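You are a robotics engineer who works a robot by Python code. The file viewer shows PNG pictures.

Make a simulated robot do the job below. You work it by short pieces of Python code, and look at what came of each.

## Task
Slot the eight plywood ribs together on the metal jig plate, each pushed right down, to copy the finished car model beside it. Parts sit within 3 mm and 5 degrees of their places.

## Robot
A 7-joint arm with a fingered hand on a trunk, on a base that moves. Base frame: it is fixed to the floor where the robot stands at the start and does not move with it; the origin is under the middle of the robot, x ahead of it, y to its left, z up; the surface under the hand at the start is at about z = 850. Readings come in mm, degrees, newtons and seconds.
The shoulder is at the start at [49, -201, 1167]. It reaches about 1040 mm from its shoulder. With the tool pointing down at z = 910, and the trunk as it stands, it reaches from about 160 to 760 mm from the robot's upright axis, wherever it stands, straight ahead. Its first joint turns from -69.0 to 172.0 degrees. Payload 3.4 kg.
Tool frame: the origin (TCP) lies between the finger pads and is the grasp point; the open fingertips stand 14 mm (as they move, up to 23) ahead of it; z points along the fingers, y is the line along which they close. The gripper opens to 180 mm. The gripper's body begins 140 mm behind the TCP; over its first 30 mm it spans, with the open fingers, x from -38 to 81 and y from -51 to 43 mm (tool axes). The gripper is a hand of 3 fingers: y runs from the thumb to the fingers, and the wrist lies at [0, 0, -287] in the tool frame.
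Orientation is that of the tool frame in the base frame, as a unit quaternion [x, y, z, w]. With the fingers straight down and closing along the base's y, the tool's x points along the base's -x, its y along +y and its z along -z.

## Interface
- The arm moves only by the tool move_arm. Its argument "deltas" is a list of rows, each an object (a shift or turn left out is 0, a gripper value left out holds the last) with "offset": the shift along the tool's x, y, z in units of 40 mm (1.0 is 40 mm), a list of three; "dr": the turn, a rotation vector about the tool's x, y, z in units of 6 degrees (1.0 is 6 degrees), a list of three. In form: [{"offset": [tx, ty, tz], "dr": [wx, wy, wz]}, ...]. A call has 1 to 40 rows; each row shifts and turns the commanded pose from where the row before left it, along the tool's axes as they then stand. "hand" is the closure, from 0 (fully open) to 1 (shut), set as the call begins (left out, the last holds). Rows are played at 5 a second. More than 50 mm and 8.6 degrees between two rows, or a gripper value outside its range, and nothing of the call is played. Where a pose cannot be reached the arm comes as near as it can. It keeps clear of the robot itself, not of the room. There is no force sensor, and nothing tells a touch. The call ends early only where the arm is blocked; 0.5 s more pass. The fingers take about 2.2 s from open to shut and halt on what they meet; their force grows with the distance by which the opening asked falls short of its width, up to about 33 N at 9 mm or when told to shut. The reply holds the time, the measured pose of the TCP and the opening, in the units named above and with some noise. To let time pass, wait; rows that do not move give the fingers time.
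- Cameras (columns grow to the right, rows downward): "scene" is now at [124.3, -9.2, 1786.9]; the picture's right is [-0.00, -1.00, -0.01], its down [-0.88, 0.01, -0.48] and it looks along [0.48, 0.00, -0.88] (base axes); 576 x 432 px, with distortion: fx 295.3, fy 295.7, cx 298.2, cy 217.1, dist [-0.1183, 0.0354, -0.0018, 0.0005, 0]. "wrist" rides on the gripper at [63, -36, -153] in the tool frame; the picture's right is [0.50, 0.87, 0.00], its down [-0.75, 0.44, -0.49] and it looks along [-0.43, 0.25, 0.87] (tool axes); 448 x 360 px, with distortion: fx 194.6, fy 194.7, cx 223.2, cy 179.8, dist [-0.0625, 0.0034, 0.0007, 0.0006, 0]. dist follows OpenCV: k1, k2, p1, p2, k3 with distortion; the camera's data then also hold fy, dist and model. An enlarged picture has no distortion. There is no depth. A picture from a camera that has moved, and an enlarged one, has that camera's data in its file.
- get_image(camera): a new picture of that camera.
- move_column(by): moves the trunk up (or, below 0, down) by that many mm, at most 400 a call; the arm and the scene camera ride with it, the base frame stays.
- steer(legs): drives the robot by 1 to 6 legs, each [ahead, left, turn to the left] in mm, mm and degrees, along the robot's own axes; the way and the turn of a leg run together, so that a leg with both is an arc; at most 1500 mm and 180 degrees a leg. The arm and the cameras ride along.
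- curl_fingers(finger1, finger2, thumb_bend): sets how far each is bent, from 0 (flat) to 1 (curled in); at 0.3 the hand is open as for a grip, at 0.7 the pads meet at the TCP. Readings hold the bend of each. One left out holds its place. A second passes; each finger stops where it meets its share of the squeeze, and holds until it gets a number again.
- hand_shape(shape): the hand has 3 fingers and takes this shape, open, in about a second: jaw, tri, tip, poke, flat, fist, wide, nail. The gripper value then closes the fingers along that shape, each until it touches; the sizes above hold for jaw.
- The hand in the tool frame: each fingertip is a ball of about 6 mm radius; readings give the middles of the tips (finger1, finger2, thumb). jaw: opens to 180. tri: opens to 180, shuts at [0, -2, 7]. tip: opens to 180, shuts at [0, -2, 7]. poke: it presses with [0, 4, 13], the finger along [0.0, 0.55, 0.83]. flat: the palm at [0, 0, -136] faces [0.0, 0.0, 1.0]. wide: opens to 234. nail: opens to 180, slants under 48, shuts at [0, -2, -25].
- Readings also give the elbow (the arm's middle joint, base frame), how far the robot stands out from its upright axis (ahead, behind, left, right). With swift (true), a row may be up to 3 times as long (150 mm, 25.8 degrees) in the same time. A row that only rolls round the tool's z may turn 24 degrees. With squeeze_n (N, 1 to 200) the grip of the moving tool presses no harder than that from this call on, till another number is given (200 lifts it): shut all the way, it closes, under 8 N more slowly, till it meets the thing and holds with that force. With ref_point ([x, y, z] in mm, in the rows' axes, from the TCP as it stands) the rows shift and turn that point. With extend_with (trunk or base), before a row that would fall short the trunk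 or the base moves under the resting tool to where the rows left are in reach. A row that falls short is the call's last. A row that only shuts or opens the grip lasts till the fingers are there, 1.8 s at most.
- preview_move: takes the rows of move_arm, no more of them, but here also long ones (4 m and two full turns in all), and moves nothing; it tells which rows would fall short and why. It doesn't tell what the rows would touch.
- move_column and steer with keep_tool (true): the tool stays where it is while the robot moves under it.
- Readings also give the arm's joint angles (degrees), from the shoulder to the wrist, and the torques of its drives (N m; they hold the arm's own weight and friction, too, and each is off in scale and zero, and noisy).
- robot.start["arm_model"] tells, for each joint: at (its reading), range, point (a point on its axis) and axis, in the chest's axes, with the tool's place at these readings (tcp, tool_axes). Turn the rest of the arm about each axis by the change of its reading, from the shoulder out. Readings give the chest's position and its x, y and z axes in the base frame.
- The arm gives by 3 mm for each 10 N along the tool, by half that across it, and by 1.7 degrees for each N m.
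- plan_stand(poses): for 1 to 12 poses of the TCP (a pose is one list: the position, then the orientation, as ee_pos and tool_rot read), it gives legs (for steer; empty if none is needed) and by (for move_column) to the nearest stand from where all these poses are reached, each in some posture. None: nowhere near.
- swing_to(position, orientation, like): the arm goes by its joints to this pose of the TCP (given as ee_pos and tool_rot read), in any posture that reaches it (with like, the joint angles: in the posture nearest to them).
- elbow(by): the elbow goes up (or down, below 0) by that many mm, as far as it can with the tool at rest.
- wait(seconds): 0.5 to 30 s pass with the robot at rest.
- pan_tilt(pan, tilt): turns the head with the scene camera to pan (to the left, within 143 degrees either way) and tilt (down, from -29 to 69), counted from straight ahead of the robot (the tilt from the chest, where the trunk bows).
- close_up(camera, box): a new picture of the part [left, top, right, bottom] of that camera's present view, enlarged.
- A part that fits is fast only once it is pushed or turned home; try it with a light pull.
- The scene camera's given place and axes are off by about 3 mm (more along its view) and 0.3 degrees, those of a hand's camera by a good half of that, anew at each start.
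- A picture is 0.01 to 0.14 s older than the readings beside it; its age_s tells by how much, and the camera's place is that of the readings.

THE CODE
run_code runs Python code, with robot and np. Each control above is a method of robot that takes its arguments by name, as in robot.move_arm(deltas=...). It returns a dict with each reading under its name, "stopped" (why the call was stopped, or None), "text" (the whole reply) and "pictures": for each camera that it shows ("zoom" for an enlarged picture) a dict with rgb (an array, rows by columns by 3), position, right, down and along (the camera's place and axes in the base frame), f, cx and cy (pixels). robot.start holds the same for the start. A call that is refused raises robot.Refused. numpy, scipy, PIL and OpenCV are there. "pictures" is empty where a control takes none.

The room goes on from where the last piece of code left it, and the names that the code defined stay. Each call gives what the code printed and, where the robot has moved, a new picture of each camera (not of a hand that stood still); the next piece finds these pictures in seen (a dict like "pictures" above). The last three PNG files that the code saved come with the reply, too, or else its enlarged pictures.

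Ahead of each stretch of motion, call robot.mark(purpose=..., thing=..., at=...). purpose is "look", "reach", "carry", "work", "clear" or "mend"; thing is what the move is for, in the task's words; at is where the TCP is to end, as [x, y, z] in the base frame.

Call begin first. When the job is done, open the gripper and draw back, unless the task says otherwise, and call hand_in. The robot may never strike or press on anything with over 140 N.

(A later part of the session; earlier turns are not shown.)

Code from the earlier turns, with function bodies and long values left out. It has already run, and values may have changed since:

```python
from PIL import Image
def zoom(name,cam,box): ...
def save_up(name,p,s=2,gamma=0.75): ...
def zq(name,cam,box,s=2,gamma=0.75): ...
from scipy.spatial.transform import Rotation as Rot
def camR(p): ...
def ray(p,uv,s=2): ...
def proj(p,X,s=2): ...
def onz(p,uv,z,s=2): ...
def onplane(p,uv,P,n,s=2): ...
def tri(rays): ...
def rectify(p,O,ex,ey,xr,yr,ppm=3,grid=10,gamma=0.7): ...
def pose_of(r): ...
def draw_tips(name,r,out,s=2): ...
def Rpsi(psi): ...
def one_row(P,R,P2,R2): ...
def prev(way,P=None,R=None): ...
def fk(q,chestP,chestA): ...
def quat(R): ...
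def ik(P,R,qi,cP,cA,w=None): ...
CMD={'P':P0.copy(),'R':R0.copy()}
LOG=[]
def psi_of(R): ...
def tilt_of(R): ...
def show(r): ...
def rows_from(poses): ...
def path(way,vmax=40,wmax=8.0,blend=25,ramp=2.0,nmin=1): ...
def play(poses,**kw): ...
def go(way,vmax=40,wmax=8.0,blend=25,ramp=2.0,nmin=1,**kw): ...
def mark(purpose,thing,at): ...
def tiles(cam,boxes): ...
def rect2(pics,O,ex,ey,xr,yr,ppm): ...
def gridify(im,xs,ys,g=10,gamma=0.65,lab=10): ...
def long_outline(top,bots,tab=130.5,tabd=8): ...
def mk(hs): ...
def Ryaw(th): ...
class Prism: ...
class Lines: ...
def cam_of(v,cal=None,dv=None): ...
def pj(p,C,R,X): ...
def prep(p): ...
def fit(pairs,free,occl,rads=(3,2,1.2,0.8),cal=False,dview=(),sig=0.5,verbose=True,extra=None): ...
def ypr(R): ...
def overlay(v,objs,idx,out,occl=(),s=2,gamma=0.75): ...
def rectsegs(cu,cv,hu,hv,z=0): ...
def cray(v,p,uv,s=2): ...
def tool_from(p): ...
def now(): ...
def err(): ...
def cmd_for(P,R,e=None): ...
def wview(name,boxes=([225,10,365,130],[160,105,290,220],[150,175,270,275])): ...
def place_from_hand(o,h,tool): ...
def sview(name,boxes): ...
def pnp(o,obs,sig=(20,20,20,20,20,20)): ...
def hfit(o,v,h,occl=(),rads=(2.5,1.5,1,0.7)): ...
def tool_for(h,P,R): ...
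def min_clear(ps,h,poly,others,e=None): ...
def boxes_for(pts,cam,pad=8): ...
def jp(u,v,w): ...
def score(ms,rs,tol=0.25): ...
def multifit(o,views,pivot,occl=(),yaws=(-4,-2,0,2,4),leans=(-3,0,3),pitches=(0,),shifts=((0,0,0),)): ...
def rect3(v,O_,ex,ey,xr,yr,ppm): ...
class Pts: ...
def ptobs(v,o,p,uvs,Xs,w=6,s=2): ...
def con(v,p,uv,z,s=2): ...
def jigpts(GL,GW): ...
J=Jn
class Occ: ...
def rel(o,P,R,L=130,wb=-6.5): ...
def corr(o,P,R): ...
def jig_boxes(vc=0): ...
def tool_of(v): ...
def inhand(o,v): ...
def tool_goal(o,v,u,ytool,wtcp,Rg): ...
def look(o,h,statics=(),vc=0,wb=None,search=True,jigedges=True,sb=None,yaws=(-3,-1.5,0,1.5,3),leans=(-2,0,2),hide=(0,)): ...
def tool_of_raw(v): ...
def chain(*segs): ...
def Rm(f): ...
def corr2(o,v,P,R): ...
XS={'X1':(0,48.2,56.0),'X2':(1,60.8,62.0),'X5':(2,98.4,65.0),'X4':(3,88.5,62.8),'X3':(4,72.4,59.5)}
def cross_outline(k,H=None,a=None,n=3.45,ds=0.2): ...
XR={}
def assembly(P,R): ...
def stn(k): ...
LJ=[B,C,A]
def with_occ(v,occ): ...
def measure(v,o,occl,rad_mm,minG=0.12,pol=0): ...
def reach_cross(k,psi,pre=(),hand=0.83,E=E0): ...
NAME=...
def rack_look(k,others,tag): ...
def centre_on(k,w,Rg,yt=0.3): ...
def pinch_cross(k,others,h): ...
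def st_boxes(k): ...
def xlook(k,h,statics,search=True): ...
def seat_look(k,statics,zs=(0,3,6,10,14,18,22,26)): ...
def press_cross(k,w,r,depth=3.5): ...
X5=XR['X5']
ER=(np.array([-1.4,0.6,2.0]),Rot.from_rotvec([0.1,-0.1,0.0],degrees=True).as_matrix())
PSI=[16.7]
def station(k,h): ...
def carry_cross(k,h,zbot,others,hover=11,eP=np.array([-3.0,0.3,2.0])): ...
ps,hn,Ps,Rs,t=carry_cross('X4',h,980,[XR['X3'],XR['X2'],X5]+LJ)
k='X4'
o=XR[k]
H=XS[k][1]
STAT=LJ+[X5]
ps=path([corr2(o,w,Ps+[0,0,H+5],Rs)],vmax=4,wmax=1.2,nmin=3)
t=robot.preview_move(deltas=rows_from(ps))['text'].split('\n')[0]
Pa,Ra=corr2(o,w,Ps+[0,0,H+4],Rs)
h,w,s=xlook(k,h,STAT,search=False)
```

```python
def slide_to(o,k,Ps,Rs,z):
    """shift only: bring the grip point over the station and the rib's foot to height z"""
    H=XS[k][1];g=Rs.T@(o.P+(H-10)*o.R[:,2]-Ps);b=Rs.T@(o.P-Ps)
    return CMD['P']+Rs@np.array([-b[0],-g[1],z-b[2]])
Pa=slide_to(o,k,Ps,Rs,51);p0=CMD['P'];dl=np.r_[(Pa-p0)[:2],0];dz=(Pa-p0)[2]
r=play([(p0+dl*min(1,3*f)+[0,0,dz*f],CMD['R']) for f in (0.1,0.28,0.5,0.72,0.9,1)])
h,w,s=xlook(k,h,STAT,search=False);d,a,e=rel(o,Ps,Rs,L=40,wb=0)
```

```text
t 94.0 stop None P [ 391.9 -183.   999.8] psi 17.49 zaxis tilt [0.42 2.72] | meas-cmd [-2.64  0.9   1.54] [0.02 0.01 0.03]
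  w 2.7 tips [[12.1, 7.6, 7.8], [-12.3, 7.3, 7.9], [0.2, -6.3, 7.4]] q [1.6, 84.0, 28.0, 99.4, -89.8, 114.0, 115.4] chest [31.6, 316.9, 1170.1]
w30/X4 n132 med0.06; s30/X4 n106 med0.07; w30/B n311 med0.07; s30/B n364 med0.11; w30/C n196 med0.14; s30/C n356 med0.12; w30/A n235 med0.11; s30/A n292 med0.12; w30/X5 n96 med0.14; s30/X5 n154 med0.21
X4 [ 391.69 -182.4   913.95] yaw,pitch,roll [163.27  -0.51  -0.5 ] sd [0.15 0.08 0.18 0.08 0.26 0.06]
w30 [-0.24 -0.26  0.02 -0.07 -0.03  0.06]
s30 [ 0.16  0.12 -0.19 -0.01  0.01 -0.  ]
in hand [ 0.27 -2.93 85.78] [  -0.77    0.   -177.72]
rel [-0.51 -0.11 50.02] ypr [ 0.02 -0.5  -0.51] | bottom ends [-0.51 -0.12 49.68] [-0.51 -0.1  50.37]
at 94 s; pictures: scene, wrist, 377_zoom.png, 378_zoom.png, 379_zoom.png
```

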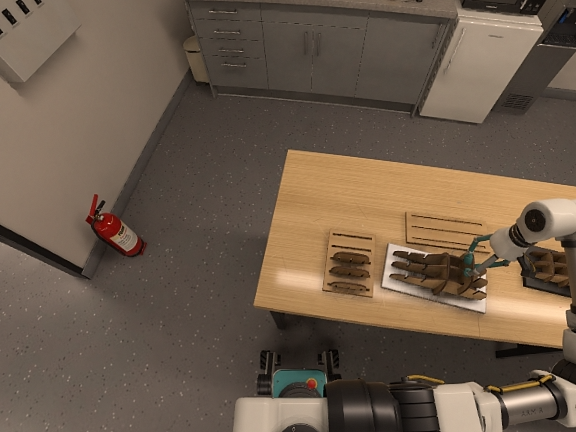

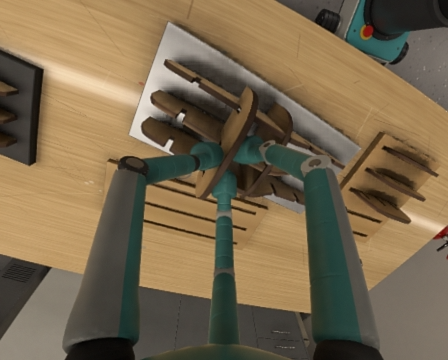

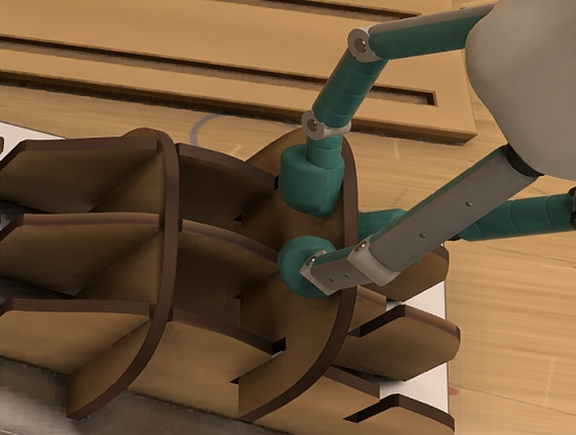

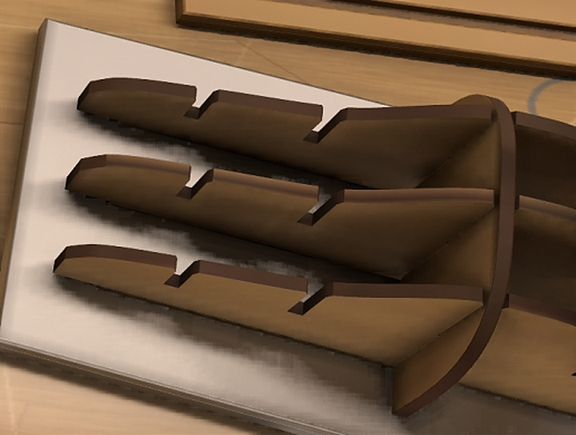

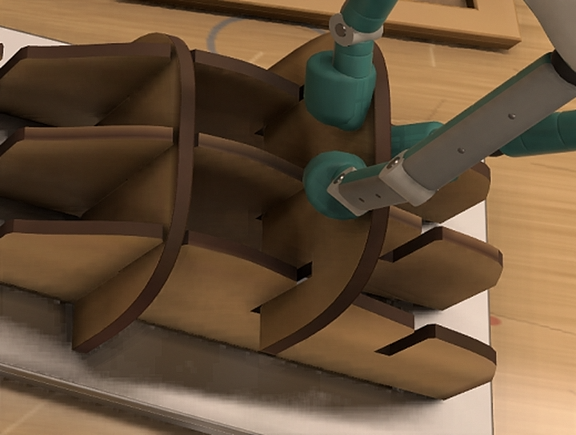

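```python
def finish_slide(k,h,STAT,Ps,Rs,zr=23.5):
    o=XR[k];Pa=slide_to(o,k,Ps,Rs,zr);p0=CMD['P'];dl=0.5*np.r_[(Pa-p0)[:2],0];dz=(Pa-p0)[2];e0=pose_of(LOG[-1])[0]-CMD['P']
    n=max(3,int(np.ceil(-dz/4)))
    r=play([(p0+dl*min(1,3*f)+[0,0,dz*f],CMD['R']) for f in np.arange(1,n+1)/n])
    h,w,s=xlook(k,h,STAT,search=False);d,a,e=rel(o,Ps,Rs,L=40,wb=0)
    return h,w,s,d
h,w,s,d=finish_slide(k,h,STAT,Ps,Rs)
assert abs(d[2]-23.5)<2.5
mark('clear','cross rib '+NAME[k],CMD['P']+[0,0,2])
r=play([(CMD['P']+[0,0,z],CMD['R']) for z in (0,1,2)],hand=0.83)
w,s=seat_look(k,STAT)
overlay(s,[o]+STAT,[0],'o2.png',[o]+STAT)
```

```text
t 95.8 stop None P [ 393.  -182.9  974.4] psi 17.49 zaxis tilt [0.42 2.72] | meas-cmd [-1.38  0.64  2.66] [0.02 0.01 0.03]
  w 2.7 tips [[12.1, 7.6, 7.8], [-12.3, 7.3, 7.9], [0.2, -6.3, 7.4]] q [-4.6, 81.9, 31.7, 100.6, -91.8, 111.9, 115.0] chest [30.7, 316.9, 1171.4]
w31/X4 n124 med0.05; s31/X4 n118 med0.11; w31/B n296 med0.07; s31/B n366 med0.10; w31/C n229 med0.10; s31/C n350 med0.11; w31/A n234 med0.13; s31/A n272 med0.10; w31/X5 n99 med0.12; s31/X5 n150 med0.27
X4 [ 390.79 -181.61  887.87] yaw,pitch,roll [163.26  -0.99  -0.81] sd [0.14 0.09 0.19 0.09 0.27 0.07]
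w31 [-0.66  0.46 -0.07 -0.07  0.01 -0.06]
s31 [-0.02  0.08 -0.12 -0.02  0.   -0.03]
in hand [ 0.69 -2.53 85.84] [  -0.73    0.51 -178.02]
rel [ 0.57 -0.61 23.93] ypr [ 0.01 -0.98 -0.81] | bottom ends [ 0.57 -0.62 23.25] [ 0.56 -0.61 24.62]
t 97.0 stop None P [ 392.4 -184.1  977.4] psi 17.49 zaxis tilt [0.53 2.7 ] | meas-cmd [-1.98 -0.56  3.66] [-0.   -0.1   0.02]
  w 32.5 tips [[19.5, 12.3, 6.1], [-21.3, 12.3, 6.7], [-0.2, -21.8, 7.4]] q [-4.5, 82.1, 31.8, 100.5, -91.6, 112.1, 115.0] chest [30.6, 316.9, 1171.4]
[(188, np.float64(0.2)), (187, np.float64(0.2)), (155, np.float64(1.6)), (102, np.float64(25.1)), (101, np.float64(7.9)), (88, np.float64(19.6)), (84, np.float64(21.5)), (67, np.float64(14.8))]
rel [0.19 0.1  0.19] ypr [ 0.17 -0.29  0.2 ] | bottom ends [ 0.19 -0.03 -0.01] [0.19 0.22 0.4 ]
at 97 s; pictures: scene, wrist, o2.png
```

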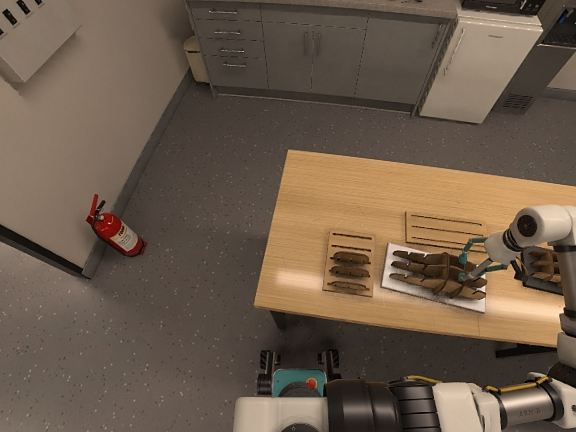

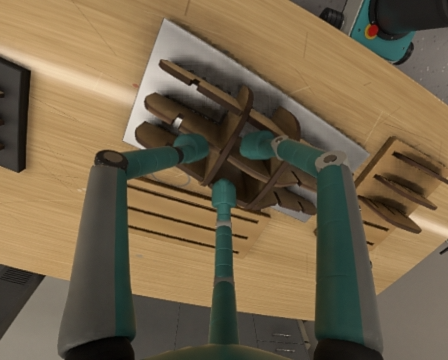

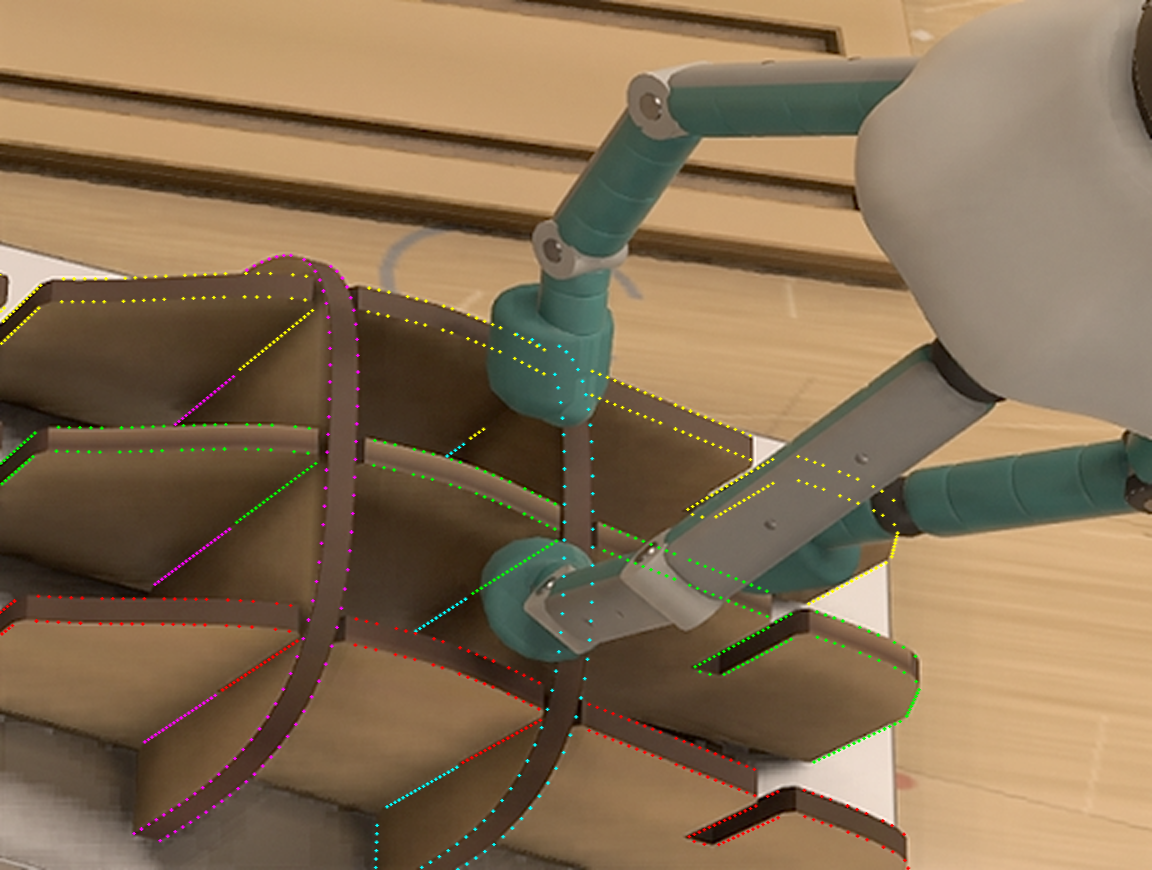

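```python
r=press_cross(k,w,r,depth=1.0)
w,s=seat_look(k,STAT,zs=(0,2))
def settle(k):
    o=XR[k];o.wmin=1;return o
X4=settle('X4');STAT=LJ+[X5,X4]
ZT=[995]
ps,Rg=reach_cross('X3',-80.8,pre=[(np.r_[CMD['P'][:2],1000],CMD['R'])],E=ER)
t=robot.preview_move(deltas=rows_from(ps))['text'].split('\n')[0];print(len(ps),t);print(np.array([np.r_[p,psi_of(R)] for p,R in ps[:5]]))
assert t.startswith('every')
r=play(ps)
w,h=rack_look('X3',[XR['X2'],XR['X1']],'a');d=centre_on('X3',w,Rg)
overlay(w,[XR['X3'],XR['X2']],[0,2],'o1.png',[XR['X3']],s=1.5)
```

```text
lateral [  1.34 -11.06  -0.51] gap 12.291008324415543 cmd dz -12.898199455110625 thumb at u,v [88.79 -0.82]
t 98.8 stop None P [ 388.6 -193.1  965.5] psi 17.49 zaxis tilt [0.78 2.78] | meas-cmd [-1.17  0.6   4.66] [ 0.08 -0.34  0.02]
  w 32.0 tips [[18.7, 11.1, 7.5], [-19.2, 11.1, 7.7], [-0.2, -21.8, 7.4]] q [-7.8, 79.9, 35.2, 100.2, -93.8, 112.2, 112.9] chest [29.3, 317.4, 1173.4]
torques [3.67, 19.12, 9.51, 2.19, 0.12, 0.17, -0.27]
[(165, np.float64(0.0)), (164, np.float64(-0.0))]
rel [ 0.14 -0.06  0.04] ypr [ 0.25 -0.12  0.08] | bottom ends [ 0.14 -0.23 -0.05] [0.14 0.12 0.13]
22 every row is in reach
[[ 389.77 -193.7   968.61   17.52]
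 [ 390.05 -192.5   991.79   17.17]
 [ 395.72 -167.74  999.62   10.03]
 [ 401.9  -140.8   999.22    2.26]
 [ 408.08 -113.86  998.83   -5.51]]
t 103.6 stop None P [467.8 147.2 922.4] psi -80.99 zaxis tilt [ 0.07 -0.09] | meas-cmd [-2.6   0.38  2.89] [ 0.01 -0.17  0.19]
  w 29.5 tips [[19.0, 10.9, 7.8], [-18.5, 11.3, 8.1], [-0.2, -21.8, 7.4]] q [-44.4, 136.1, 44.2, 111.6, -68.4, 67.1, 60.5] chest [32.5, 319.1, 1170.5]
wX3a/X3 n147 med0.10; wX3a/X2 n92 med0.06; wX3a/X1 n37 med0.11
wX3a [-0.1  -0.88  0.69  0.02  0.08 -0.07]
[-0.11 -0.85 70.11] [  0.27  -0.15 179.58]
off [ 0.07 -1.65  0.71]
at 104 s; pictures: scene, wrist, o1.png
```

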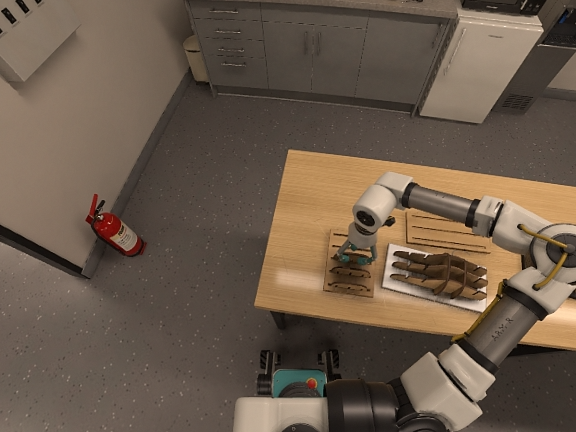

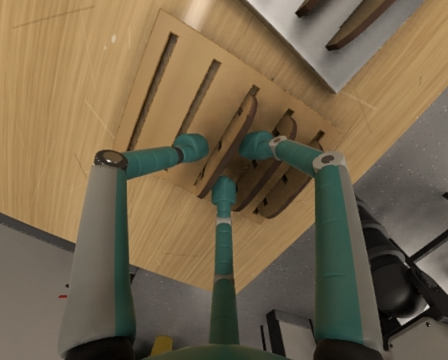

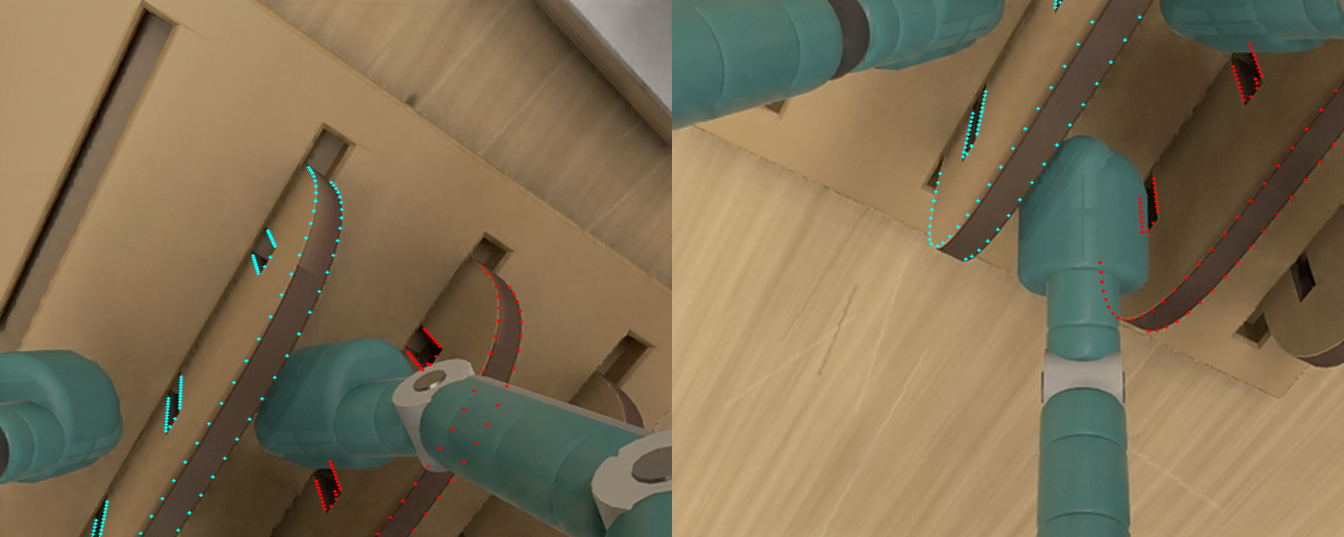

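```python
k='X3';o=XR[k];H=XS[k][1]
w,h,o0=pinch_cross(k,[XR['X2']],h)
ps,hn,Ps,Rs,t=carry_cross(k,h,980,[XR['X2'],XR['X1']]+STAT,hover=12,eP=np.array([-2.8,-0.5,1.8]))
Pe,Re=ps[-1]
for tilt in (0,3):
    Rx=Rot.from_rotvec(-tilt*Rs[:,0]*np.sign(Rs[:,0]@J.R[:,1])*-1,degrees=True).as_matrix()@Re
    print(tilt,tilt_of(Rx),robot.preview_move(deltas=rows_from(ps+[(Pe-[0,0,6],Rx),(Pe-[0,0,40],Rx),(Pe-[0,0,65],Rx)]))['text'].split('\n')[0])
```

```text
t 105.0 stop None P [467.9 147.3 922.2] psi -80.99 zaxis tilt [ 0.16 -0.01] | meas-cmd [-2.5   0.48  2.69] [ 0.09 -0.26  0.19]
  w 3.1 tips [[11.8, 7.7, 6.7], [-12.1, 8.3, 7.3], [-0.1, -4.9, 7.0]] q [-44.4, 136.1, 44.2, 111.6, -68.4, 67.0, 60.6] chest [32.5, 319.0, 1170.5]
scores [104, 104, 70, 54, 53, 45, 35]
wX3b/X3 n115 med0.04
X3 [469.2  147.51 854.44] yaw,pitch,roll [-99.17  -0.19   2.57] sd [0.38 0.27 0.5  0.27 0.72 0.14]
[ 0.47 -0.96 68.67] [   0.09    0.1  -177.59]
rel [-0.13  0.17  2.33] ypr [ 0.05 -0.17  2.88] | bottom ends [-0.31 -3.01 64.53] [-0.31 -2.94 64.77]
23 turn [ -0.02  -0.15 -97.45] clear 15.826476607103457 every row is in reach
[[ 394.99 -166.99 1047.4    -0.11]
 [ 388.68 -193.28 1047.4     6.65]
 [ 382.36 -219.56 1047.4    13.41]
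 [ 379.33 -232.18 1033.22   16.65]
 [ 379.33 -232.18 1019.7    16.65]
 [ 379.33 -232.18 1015.2    16.65]]
0 [-0.02  0.  ] every row is in reach
3 [0.85 2.87] every row is in reach
at 105 s; pictures: scene, wrist, 419_zoom.png, 420_zoom.png, 421_zoom.png
```

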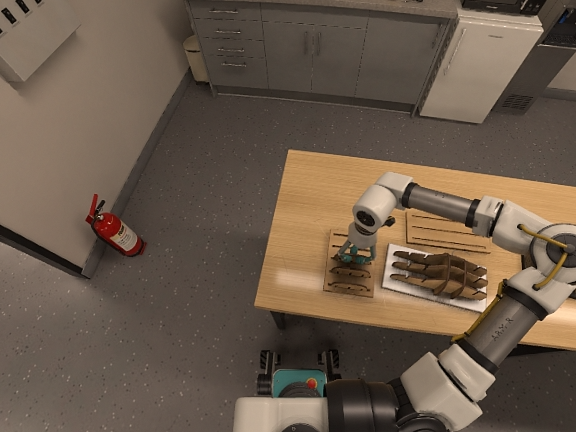

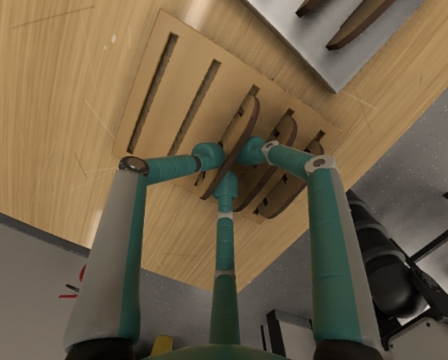

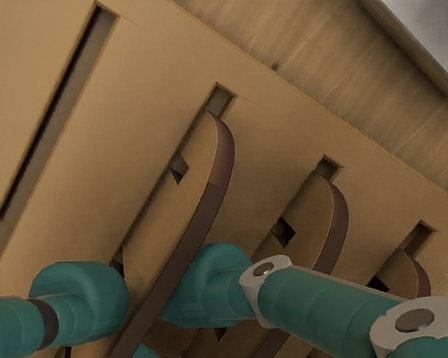

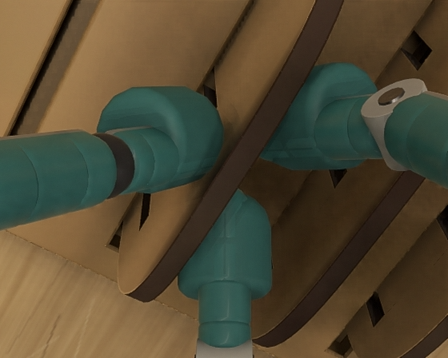

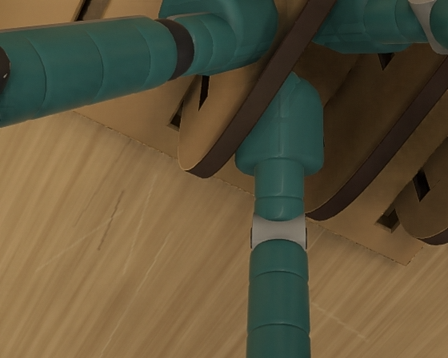

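```python
mark('carry','cross rib '+NAME[k],Ps+[0,0,H+19])
r=play(ps)
hn=(np.array([hn[0][0],0.8,hn[0][2]]),hn[1])
h,w,s=xlook(k,hn,STAT);rel(o,Ps,Rs,L=40,wb=0)
overlay(s,[o]+STAT,[0],'o2.png',[o]+STAT);overlay(w,[o]+STAT,[0,2],'o1.png',[o]+STAT,s=1.5)
```

```text
t 110.4 stop None P [ 377.4 -231.8 1017.6] psi 16.44 zaxis tilt [ 0.08 -0.24] | meas-cmd [-1.93  0.38  2.4 ] [-0.25 -0.1   0.21]
  w 2.9 tips [[11.9, 8.3, 8.2], [-11.7, 7.1, 7.7], [0.6, -6.8, 6.7]] q [35.6, 107.1, -24.8, 96.2, -75.3, 94.5, 105.0] chest [29.7, 317.7, 1172.6]
scores [144, 143, 143, 143, 143, 143, 142, 142]
w34/X3 n156 med0.05
X3 [ 374.83 -234.69  946.95] yaw,pitch,roll [162.94  -0.45   3.67] sd [0.24 0.12 0.45 0.14 0.52 0.1 ]
w34/X3 n156 med0.05; s34/X3 n159 med0.10; w34/B n265 med0.07; s34/B n369 med0.13; w34/C n146 med0.12; s34/C n350 med0.10; w34/A n184 med0.10; s34/A n322 med0.13; w34/X5 n102 med0.12; s34/X5 n154 med0.21; w34/X4 n80 med0.09; s34/X4 n114 med0.10
X3 [ 374.99 -234.85  948.34] yaw,pitch,roll [162.89  -0.55   3.6 ] sd [0.1  0.07 0.17 0.08 0.22 0.06]
w34 [-0.29  0.42 -0.79 -0.07  0.01  0.08]
s34 [-0.13  0.2  -0.41 -0.02  0.01 -0.06]
in hand [ 1.06 -2.77 68.73] [   0.59    0.73 -176.62]
rel [ 0.38  1.82 84.41] ypr [-0.37 -0.53  3.59] | bottom ends [ 0.38  2.08 84.04] [ 0.38  1.56 84.78]
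at 110 s; pictures: scene, wrist, o2.png, o1.png
```

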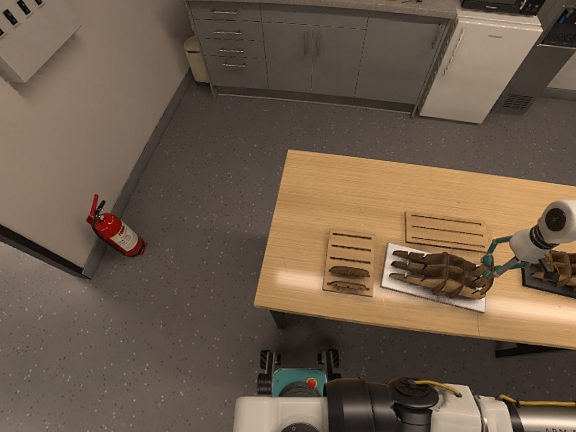

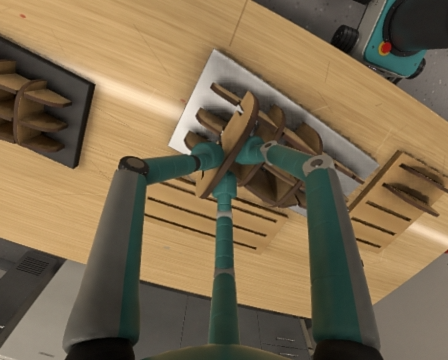

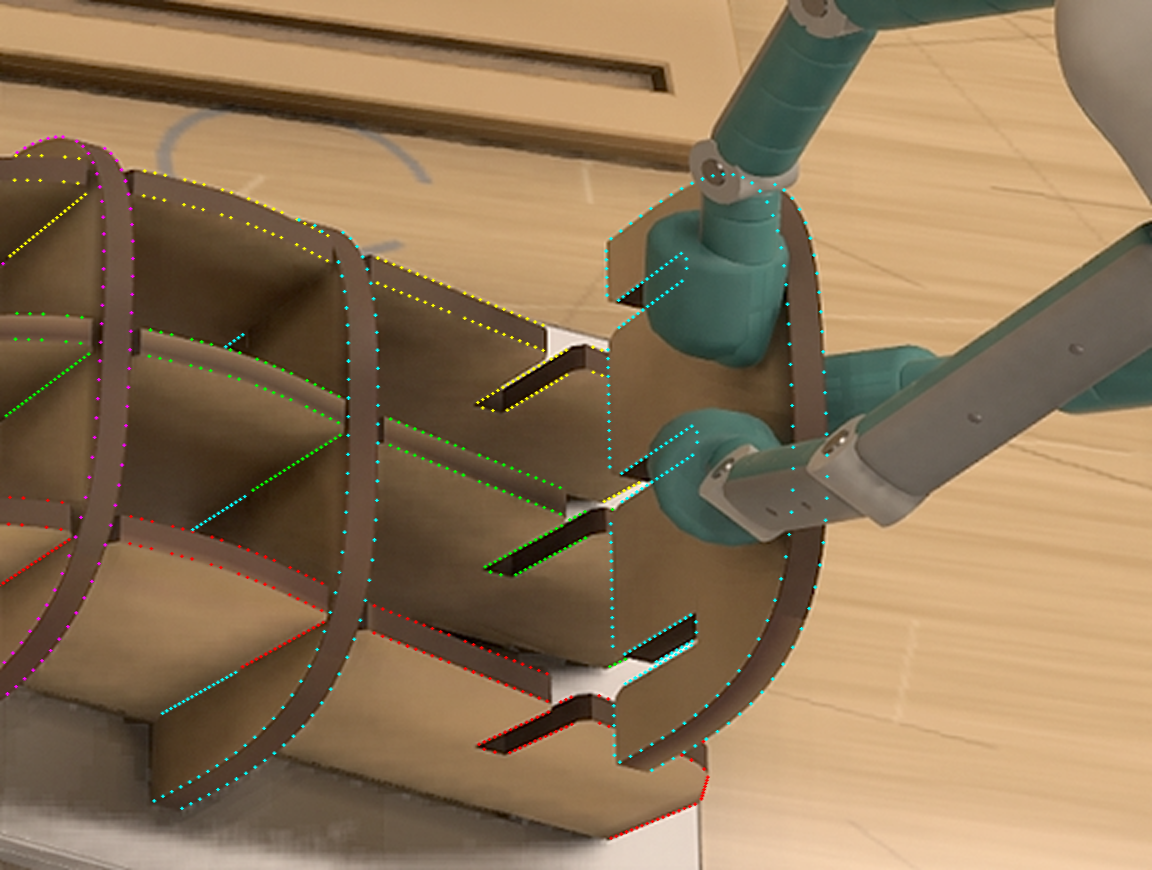

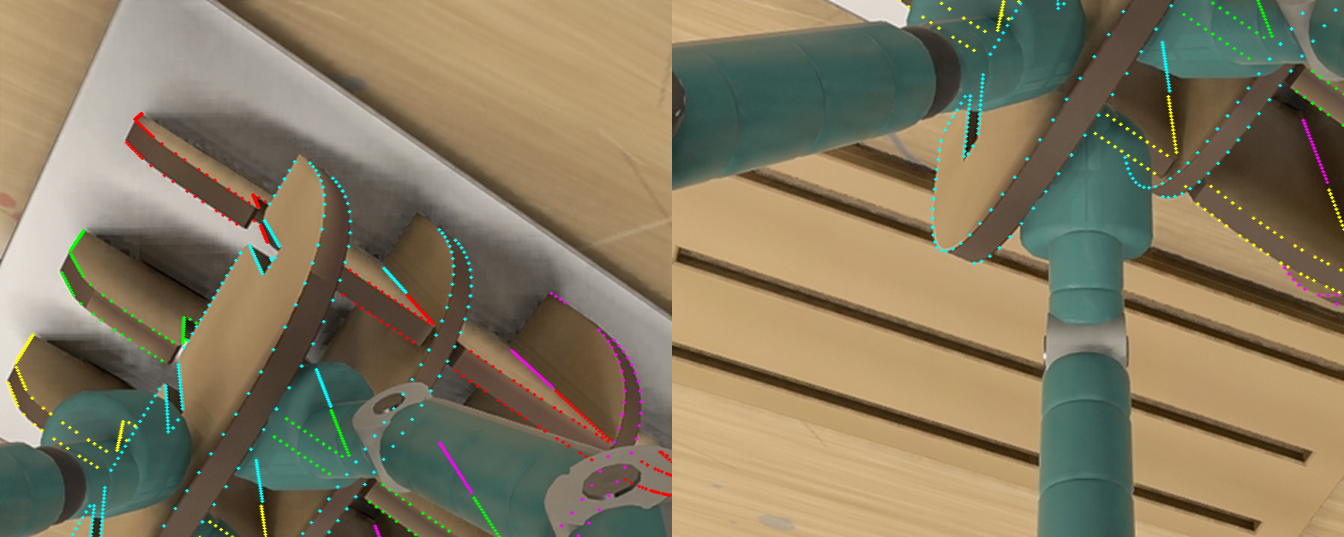

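```python
ps=path([corr2(o,w,Ps+[0,0,H+5.5],Rs)],vmax=4,wmax=1.2,nmin=3)
r=play(ps)
h,w,s=xlook(k,h,STAT,search=False);d,a,e=rel(o,Ps,Rs,L=40,wb=0)
Image.fromarray(s['pics'][0]['rgb']).save('o1.png')
```

```text
t 111.8 stop None P [ 374.8 -234.3 1010.4] psi 15.98 zaxis tilt [1.6  3.13] | meas-cmd [-3.53  0.18  1.65] [-0.17 -0.09  0.31]
  w 3.1 tips [[11.9, 8.3, 8.2], [-11.7, 7.1, 7.7], [0.6, -6.8, 6.7]] q [39.4, 108.1, -31.0, 95.0, -71.9, 91.5, 101.4] chest [29.6, 317.7, 1172.7]
w35/X3 n155 med0.05; s35/X3 n170 med0.10; w35/B n261 med0.08; s35/B n365 med0.13; w35/C n115 med0.13; s35/C n353 med0.10; w35/A n169 med0.11; s35/A n315 med0.14; w35/X5 n100 med0.17; s35/X5 n153 med0.21; w35/X4 n78 med0.09; s35/X4 n114 med0.09
X3 [ 375.89 -233.56  941.89] yaw,pitch,roll [163.38  -0.05  -0.04] sd [0.09 0.07 0.16 0.09 0.21 0.06]
w35 [ 0.09 -0.62 -1.34  0.02  0.03 -0.03]
s35 [-0.16  0.18 -0.46 -0.03  0.01 -0.05]
in hand [ 1.04 -2.82 68.82] [   0.6     0.64 -176.57]
rel [-0.12  0.32 77.95] ypr [ 0.12 -0.03 -0.04] | bottom ends [-0.12  0.24 77.93] [-0.12  0.41 77.98]
at 112 s; pictures: scene, wrist, o1.png
```

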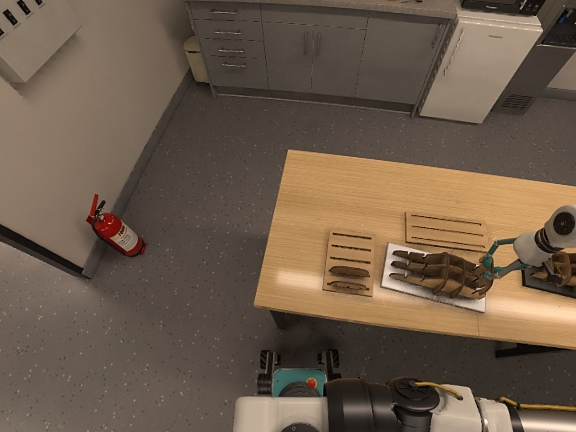

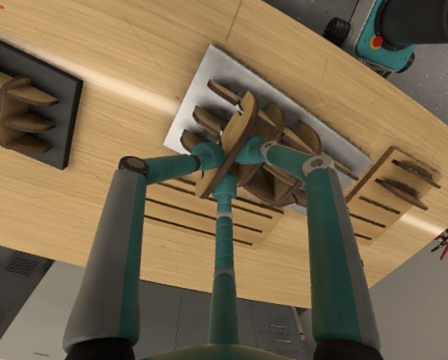

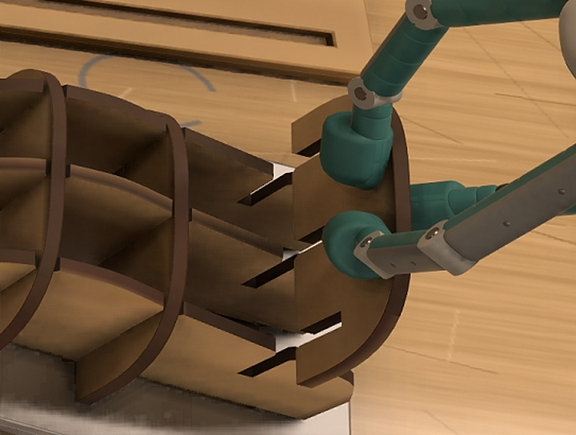

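```python
p0=CMD['P'];dz=d[2]-42
r=play([(p0-[0,0,z],CMD['R']) for z in (1.5,4,6.5,9,11.5,14,17,21,26,31,dz-1.5,dz)])
h,w,s=xlook(k,h,STAT,search=False);d,a,e=rel(o,Ps,Rs,L=40,wb=0)
overlay(s,[o]+STAT,[0],'o2.png',[o]+STAT)
```

```text
t 114.5 stop None P [ 375.6 -235.1  975.8] psi 15.87 zaxis tilt [1.59 3.13] | meas-cmd [-2.73 -0.62  3.  ] [-0.17 -0.09  0.43]
  w 3.1 tips [[11.9, 8.3, 8.2], [-11.7, 7.1, 7.7], [0.6, -6.8, 6.7]] q [39.9, 108.0, -36.5, 96.5, -72.4, 86.3, 101.2] chest [29.7, 317.7, 1172.7]
w36/X3 n121 med0.05; s36/X3 n106 med0.12; w36/B n272 med0.11; s36/B n352 med0.15; w36/C n159 med0.10; s36/C n326 med0.13; w36/A n125 med0.13; s36/A n289 med0.13; w36/X5 n80 med0.15; s36/X5 n153 med0.21; w36/X4 n99 med0.08; s36/X4 n113 med0.09
X3 [ 375.98 -233.38  906.11] yaw,pitch,roll [163.38  -0.54  -0.05] sd [0.13 0.09 0.16 0.1  0.29 0.07]
w36 [-1.5   0.02 -0.25 -0.04 -0.07 -0.01]
s36 [-0.19  0.25 -0.53 -0.02  0.01 -0.06]
in hand [ 1.35 -2.75 68.91] [   0.62    1.14 -176.62]
rel [-0.16  0.13 42.18] ypr [ 0.12 -0.52 -0.06] | bottom ends [-0.16  0.05 41.82] [-0.16  0.21 42.54]
at 114 s; pictures: scene, wrist, o2.png
```

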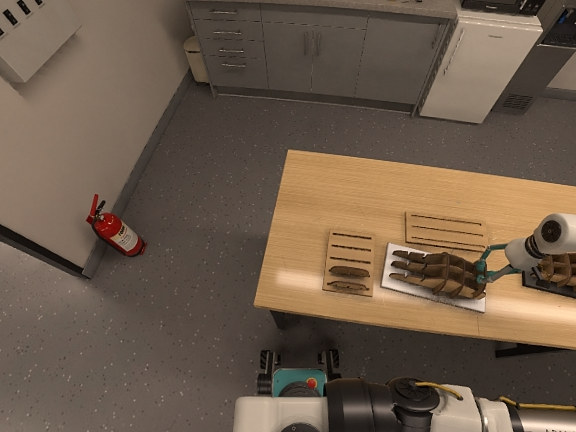

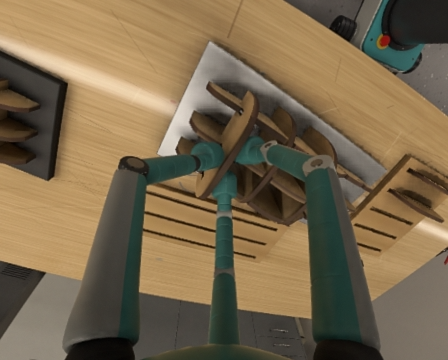

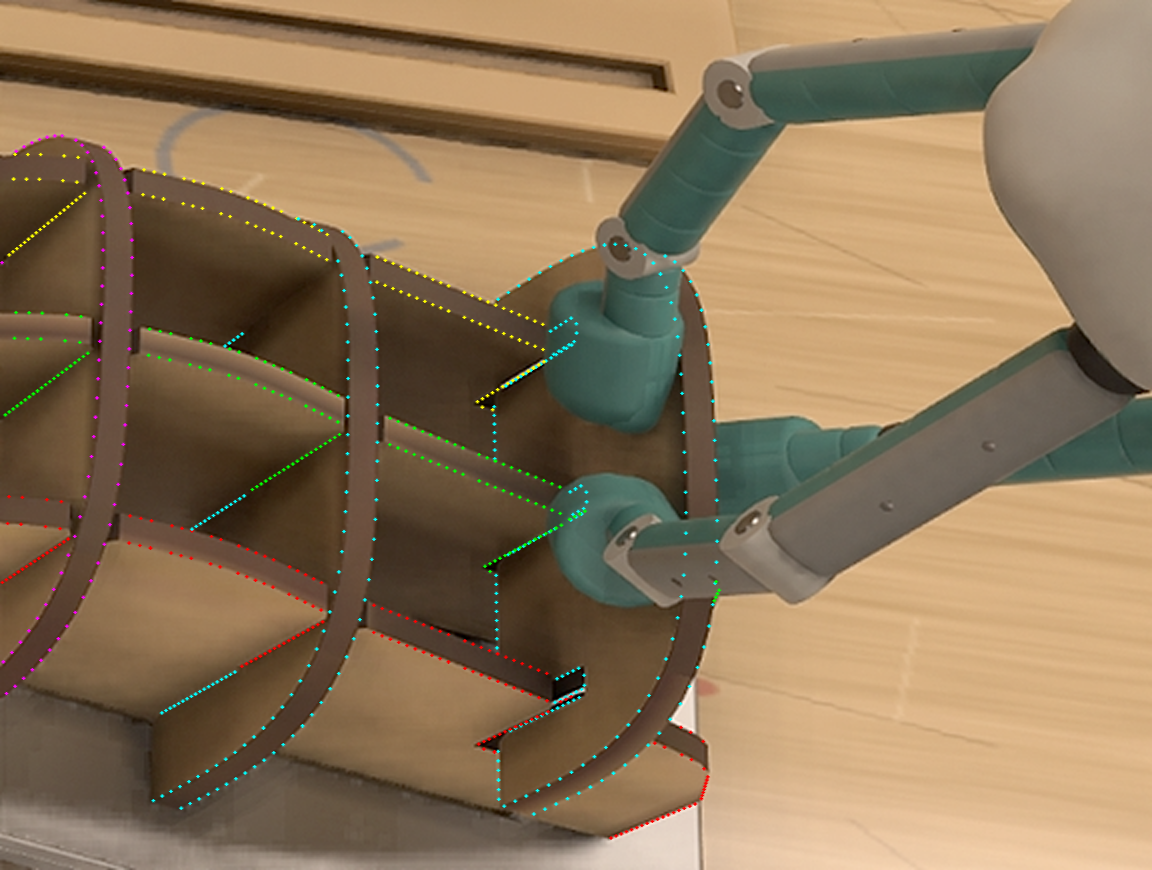

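```python
h,w,s,d=finish_slide(k,h,STAT,Ps,Rs,zr=22.5)
assert abs(d[2]-22.5)<2.5
mark('clear','cross rib '+NAME[k],CMD['P']+[0,0,2])
r=play([(CMD['P']+[0,0,z],CMD['R']) for z in (0,1,2)],hand=0.83)
w,s=seat_look(k,STAT)
overlay(s,[o]+STAT,[0],'o2.png',[o]+STAT)
```

```text
t 115.8 stop None P [ 375.  -234.6  955.6] psi 15.87 zaxis tilt [1.61 3.24] | meas-cmd [-3.27 -0.24  2.48] [-0.05 -0.11  0.43]
  w 3.1 tips [[11.9, 8.3, 8.2], [-11.7, 7.1, 7.7], [0.6, -6.8, 6.7]] q [39.8, 108.0, -39.3, 97.2, -72.7, 83.4, 101.1] chest [29.7, 317.8, 1172.7]
w37/X3 n117 med0.08; s37/X3 n97 med0.17; w37/B n254 med0.10; s37/B n351 med0.13; w37/C n180 med0.10; s37/C n324 med0.12; w37/A n117 med0.12; s37/A n281 med0.11; w37/X5 n77 med0.12; s37/X5 n155 med0.20; w37/X4 n96 med0.07; s37/X4 n114 med0.10
X3 [ 375.67 -232.61  886.07] yaw,pitch,roll [163.25  -0.6   -0.86] sd [0.13 0.11 0.17 0.11 0.32 0.08]
w37 [-1.54 -0.59  1.03  0.01 -0.09  0.01]
s37 [-0.16  0.21 -0.45 -0.03  0.01 -0.07]
in hand [ 1.19 -1.89 68.94] [   0.75    1.11 -177.39]
rel [ 0.36 -0.52 22.13] ypr [-0.01 -0.59 -0.87] | bottom ends [ 0.36 -0.51 21.73] [ 0.36 -0.53 22.54]
t 117.0 stop None P [ 376.6 -233.9  956.7] psi 15.98 zaxis tilt [1.61 3.24] | meas-cmd [-1.67  0.46  1.58] [-0.05 -0.1   0.31]
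  w 31.4 tips [[20.8, 12.4, 7.6], [-19.9, 11.6, 8.1], [-0.7, -22.2, 8.1]] q [39.8, 108.1, -39.2, 97.2, -72.7, 83.5, 101.0] chest [29.7, 317.8, 1172.7]
[(157, np.float64(-0.0)), (155, np.float64(-0.2)), (137, np.float64(2.0)), (86, np.float64(9.9)), (80, np.float64(13.5)), (76, np.float64(18.3)), (69, np.float64(21.7)), (58, np.float64(25.6))]
rel [ 0.12 -0.08 -0.  ] ypr [-0.14 -0.35  0.08] | bottom ends [ 0.12  0.02 -0.25] [ 0.12 -0.18  0.24]
at 117 s; pictures: scene, wrist, o2.png
```

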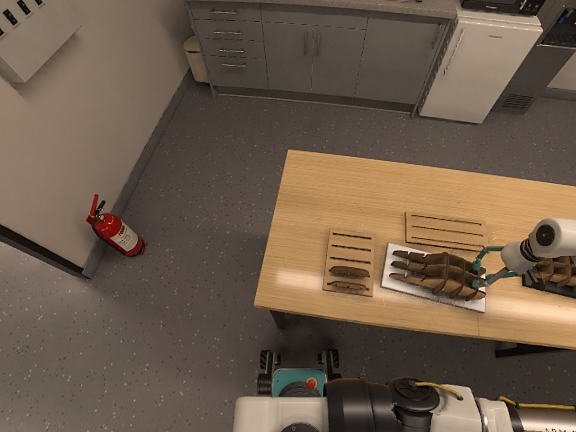

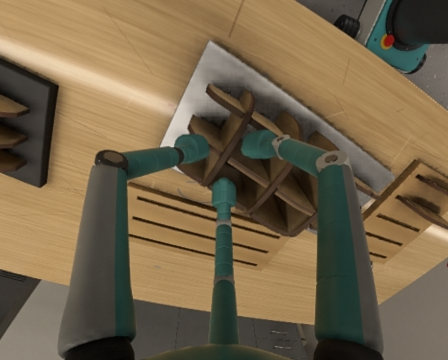

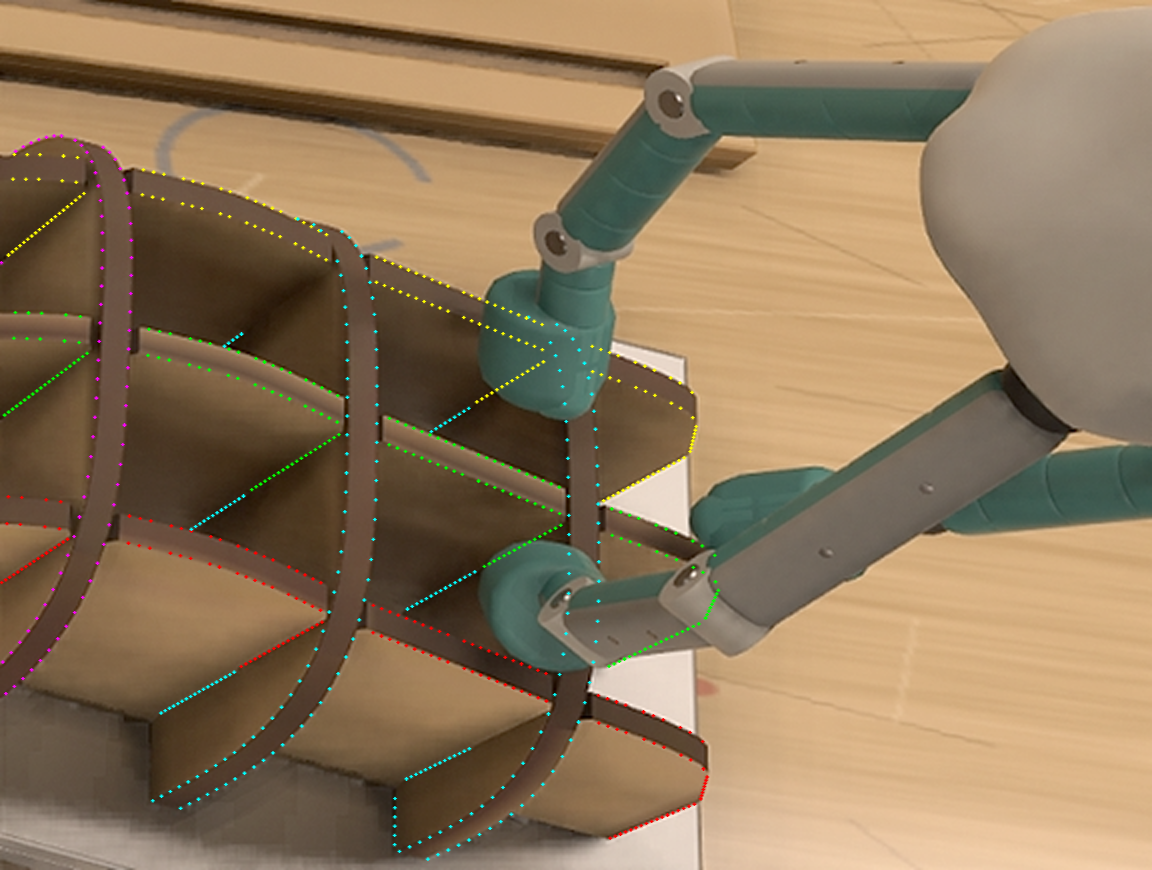

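```python
r=press_cross(k,w,r,depth=1.0)
w,s=seat_look(k,STAT,zs=(0,2))
X3=settle('X3');STAT=LJ+[X5,X4,X3]
ER=(np.array([-2.6,0.3,2.7]),Rot.from_rotvec([0.1,-0.1,0.2],degrees=True).as_matrix())
ZT=[985]
ps,Rg=reach_cross('X2',-80.8,pre=[(np.r_[CMD['P'][:2],1002],CMD['R'])],E=ER)
t=robot.preview_move(deltas=rows_from(ps))['text'].split('\n')[0];print(len(ps),t);print(np.array([np.r_[p,psi_of(R)] for p,R in ps[:9]]))
assert t.startswith('every')
r=play(ps)
w,h=rack_look('X2',[XR['X1']],'a');d=centre_on('X2',w,Rg)
overlay(w,[XR['X2'],XR['X1']],[0,2],'o1.png',[XR['X2']],s=1.5)
```

```text
lateral [ -0.55 -10.1   -0.61] gap 7.1804083620583015 cmd dz -9.277809765867186 thumb at u,v [142.02   2.  ]
t 119.1 stop None P [ 373.7 -244.   951.3] psi 16.10 zaxis tilt [1.53 3.48] | meas-cmd [-2.3   0.24  5.46] [ 0.19 -0.02  0.21]
  w 31.2 tips [[18.1, 10.8, 7.2], [-19.1, 11.2, 7.1], [-0.7, -22.2, 8.1]] q [39.8, 108.2, -40.6, 95.8, -72.3, 82.7, 99.2] chest [29.7, 318.2, 1172.3]
torques [3.23, 18.23, 9.44, -1.01, 0.11, -0.1, -0.36]
[(139, np.float64(-0.1)), (136, np.float64(-0.1))]
rel [ 0.06 -0.07 -0.07] ypr [-0.16 -0.43 -0.13] | bottom ends [ 0.06  0.05 -0.37] [ 0.05 -0.18  0.23]
23 every row is in reach
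[[ 376.   -244.24  953.58   16.3 ]
 [ 376.   -244.24  976.82   16.3 ]
 [ 377.49 -232.11 1001.2    13.35]
 [ 381.25 -201.4  1000.17    5.89]
 [ 385.01 -170.68  998.87   -1.58]
 [ 388.76 -139.96  997.56   -9.04]
 [ 392.52 -109.24  996.25  -16.5 ]
 [ 396.28  -78.52  994.94  -23.97]
 [ 400.04  -47.81  993.63  -31.43]]
t 124.1 stop None P [424.8 153.7 909.4] psi -80.67 zaxis tilt [-0.01 -0.16] | meas-cmd [-2.49 -0.56  1.9 ] [-0.06 -0.09  0.07]
  w 30.2 tips [[19.2, 10.8, 7.7], [-19.1, 11.2, 7.1], [-0.7, -22.2, 8.1]] q [85.9, 53.3, -73.6, 118.2, -91.2, 100.7, 73.0] chest [31.8, 320.4, 1170.3]
wX2a/X2 n123 med0.08; wX2a/X1 n85 med0.10
wX2a [-0.32  0.26  0.22  0.   -0.05 -0.03]
[ 0.15  1.68 56.73] [  -0.16   -0.25 -179.93]
off [ 0.41  1.46 -1.07]
at 124 s; pictures: scene, wrist, o1.png
```

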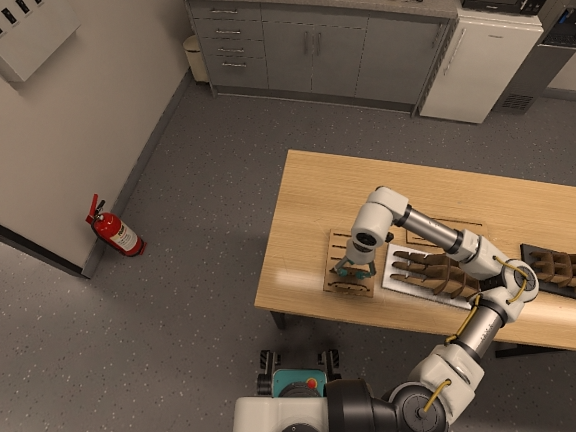

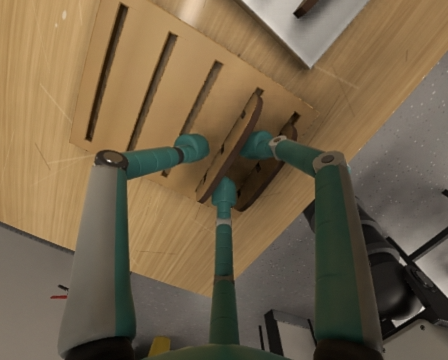

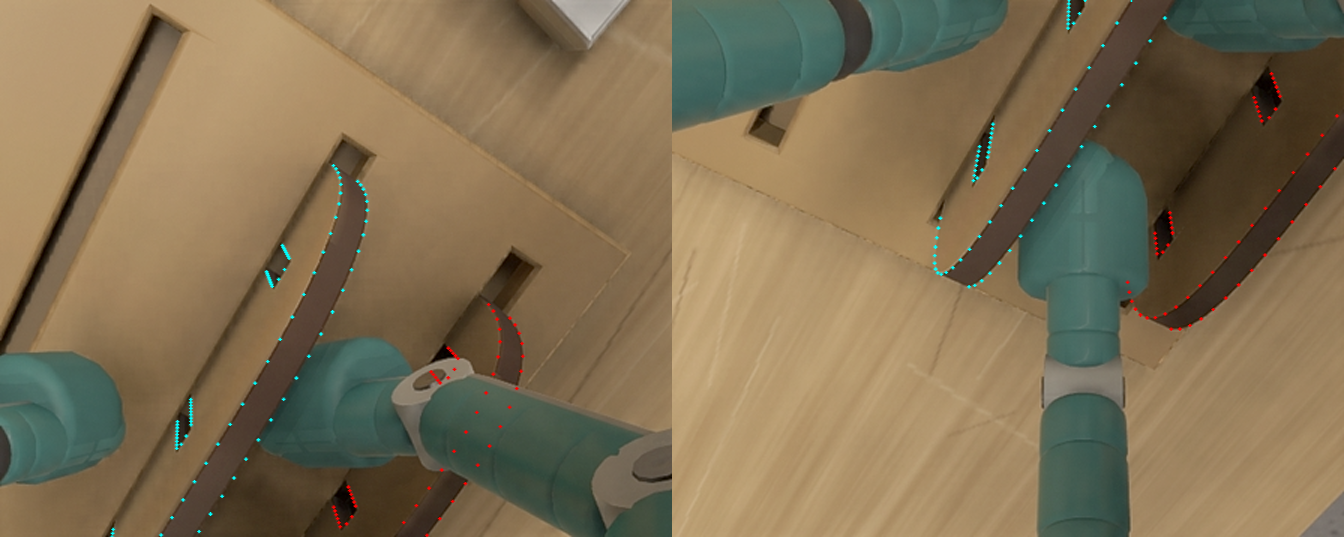

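```python
print('elbow',r['elbow'],np.array(fk(r['joint angles'],r['chest position'],r['chest axes'])[2]))
k='X2';o=XR[k];H=XS[k][1]
w,h,o0=pinch_cross(k,[XR['X1']],h)
PSI[0]=-163.3
ps,hn,Ps,Rs,t=carry_cross(k,h,944,[XR['X1']]+STAT,hover=13,eP=np.array([-2.5,-0.5,1.8]))
print(robot.preview_move(deltas=rows_from(ps))['text'])
```

```text
elbow [300.5, -166.0, 1135.7] [[  48.51  200.12 1169.08]
 [  48.12  125.22 1169.16]
 [ 115.73   32.3  1157.71]
 [ 299.36 -166.19 1136.  ]
 [ 377.69  -80.   1155.82]
 [ 423.36  162.53 1198.87]
 [ 423.45  162.09 1143.79]]
t 125.5 stop None P [424.7 154.  909.4] psi -80.67 zaxis tilt [0. 0.] | meas-cmd [-2.59 -0.26  1.9 ] [ 0.1  -0.1   0.07]
  w 3.3 tips [[11.9, 8.0, 6.7], [-11.4, 7.7, 8.8], [-0.1, -4.6, 6.4]] q [85.9, 53.3, -73.6, 118.2, -91.2, 100.7, 73.1] chest [31.8, 320.5, 1170.3]
scores [98, 98, 98, 42, 40, 29, 28]
wX2b/X2 n107 med0.03
X2 [424.51 153.53 852.66] yaw,pitch,roll [-99.26  -0.51   0.4 ] sd [0.42 0.25 0.59 0.28 0.94 0.15]
[ 1.03  1.31 56.47] [  -0.09    0.27 -179.64]
rel [ 1.05 -0.01  0.26] ypr [-0.07 -0.52  0.25] | bottom ends [ 0.58 -0.19 50.69] [ 0.58 -0.28 51.42]
17 turn [ 0.17  0.   82.56] clear 15.435679098425526 every row is in reach
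[[ 425.15   -4.37  999.8  -137.26]
 [ 424.86  -26.1   999.8  -145.02]
 [ 424.56  -47.82  999.8  -152.78]
 [ 424.32  -65.93  999.8  -159.25]
 [ 424.17  -76.68  996.88 -163.09]
 [ 424.17  -76.9   992.39 -163.16]]
every row is in reach
fingertips at the last pose, as now bent (base frame): [[431.0, -88.0, 988.0], [409.0, -81.0, 987.0], [424.0, -72.0, 988.0]]
at 126 s; pictures: scene, wrist, 497_zoom.png, 498_zoom.png, 499_zoom.png
```

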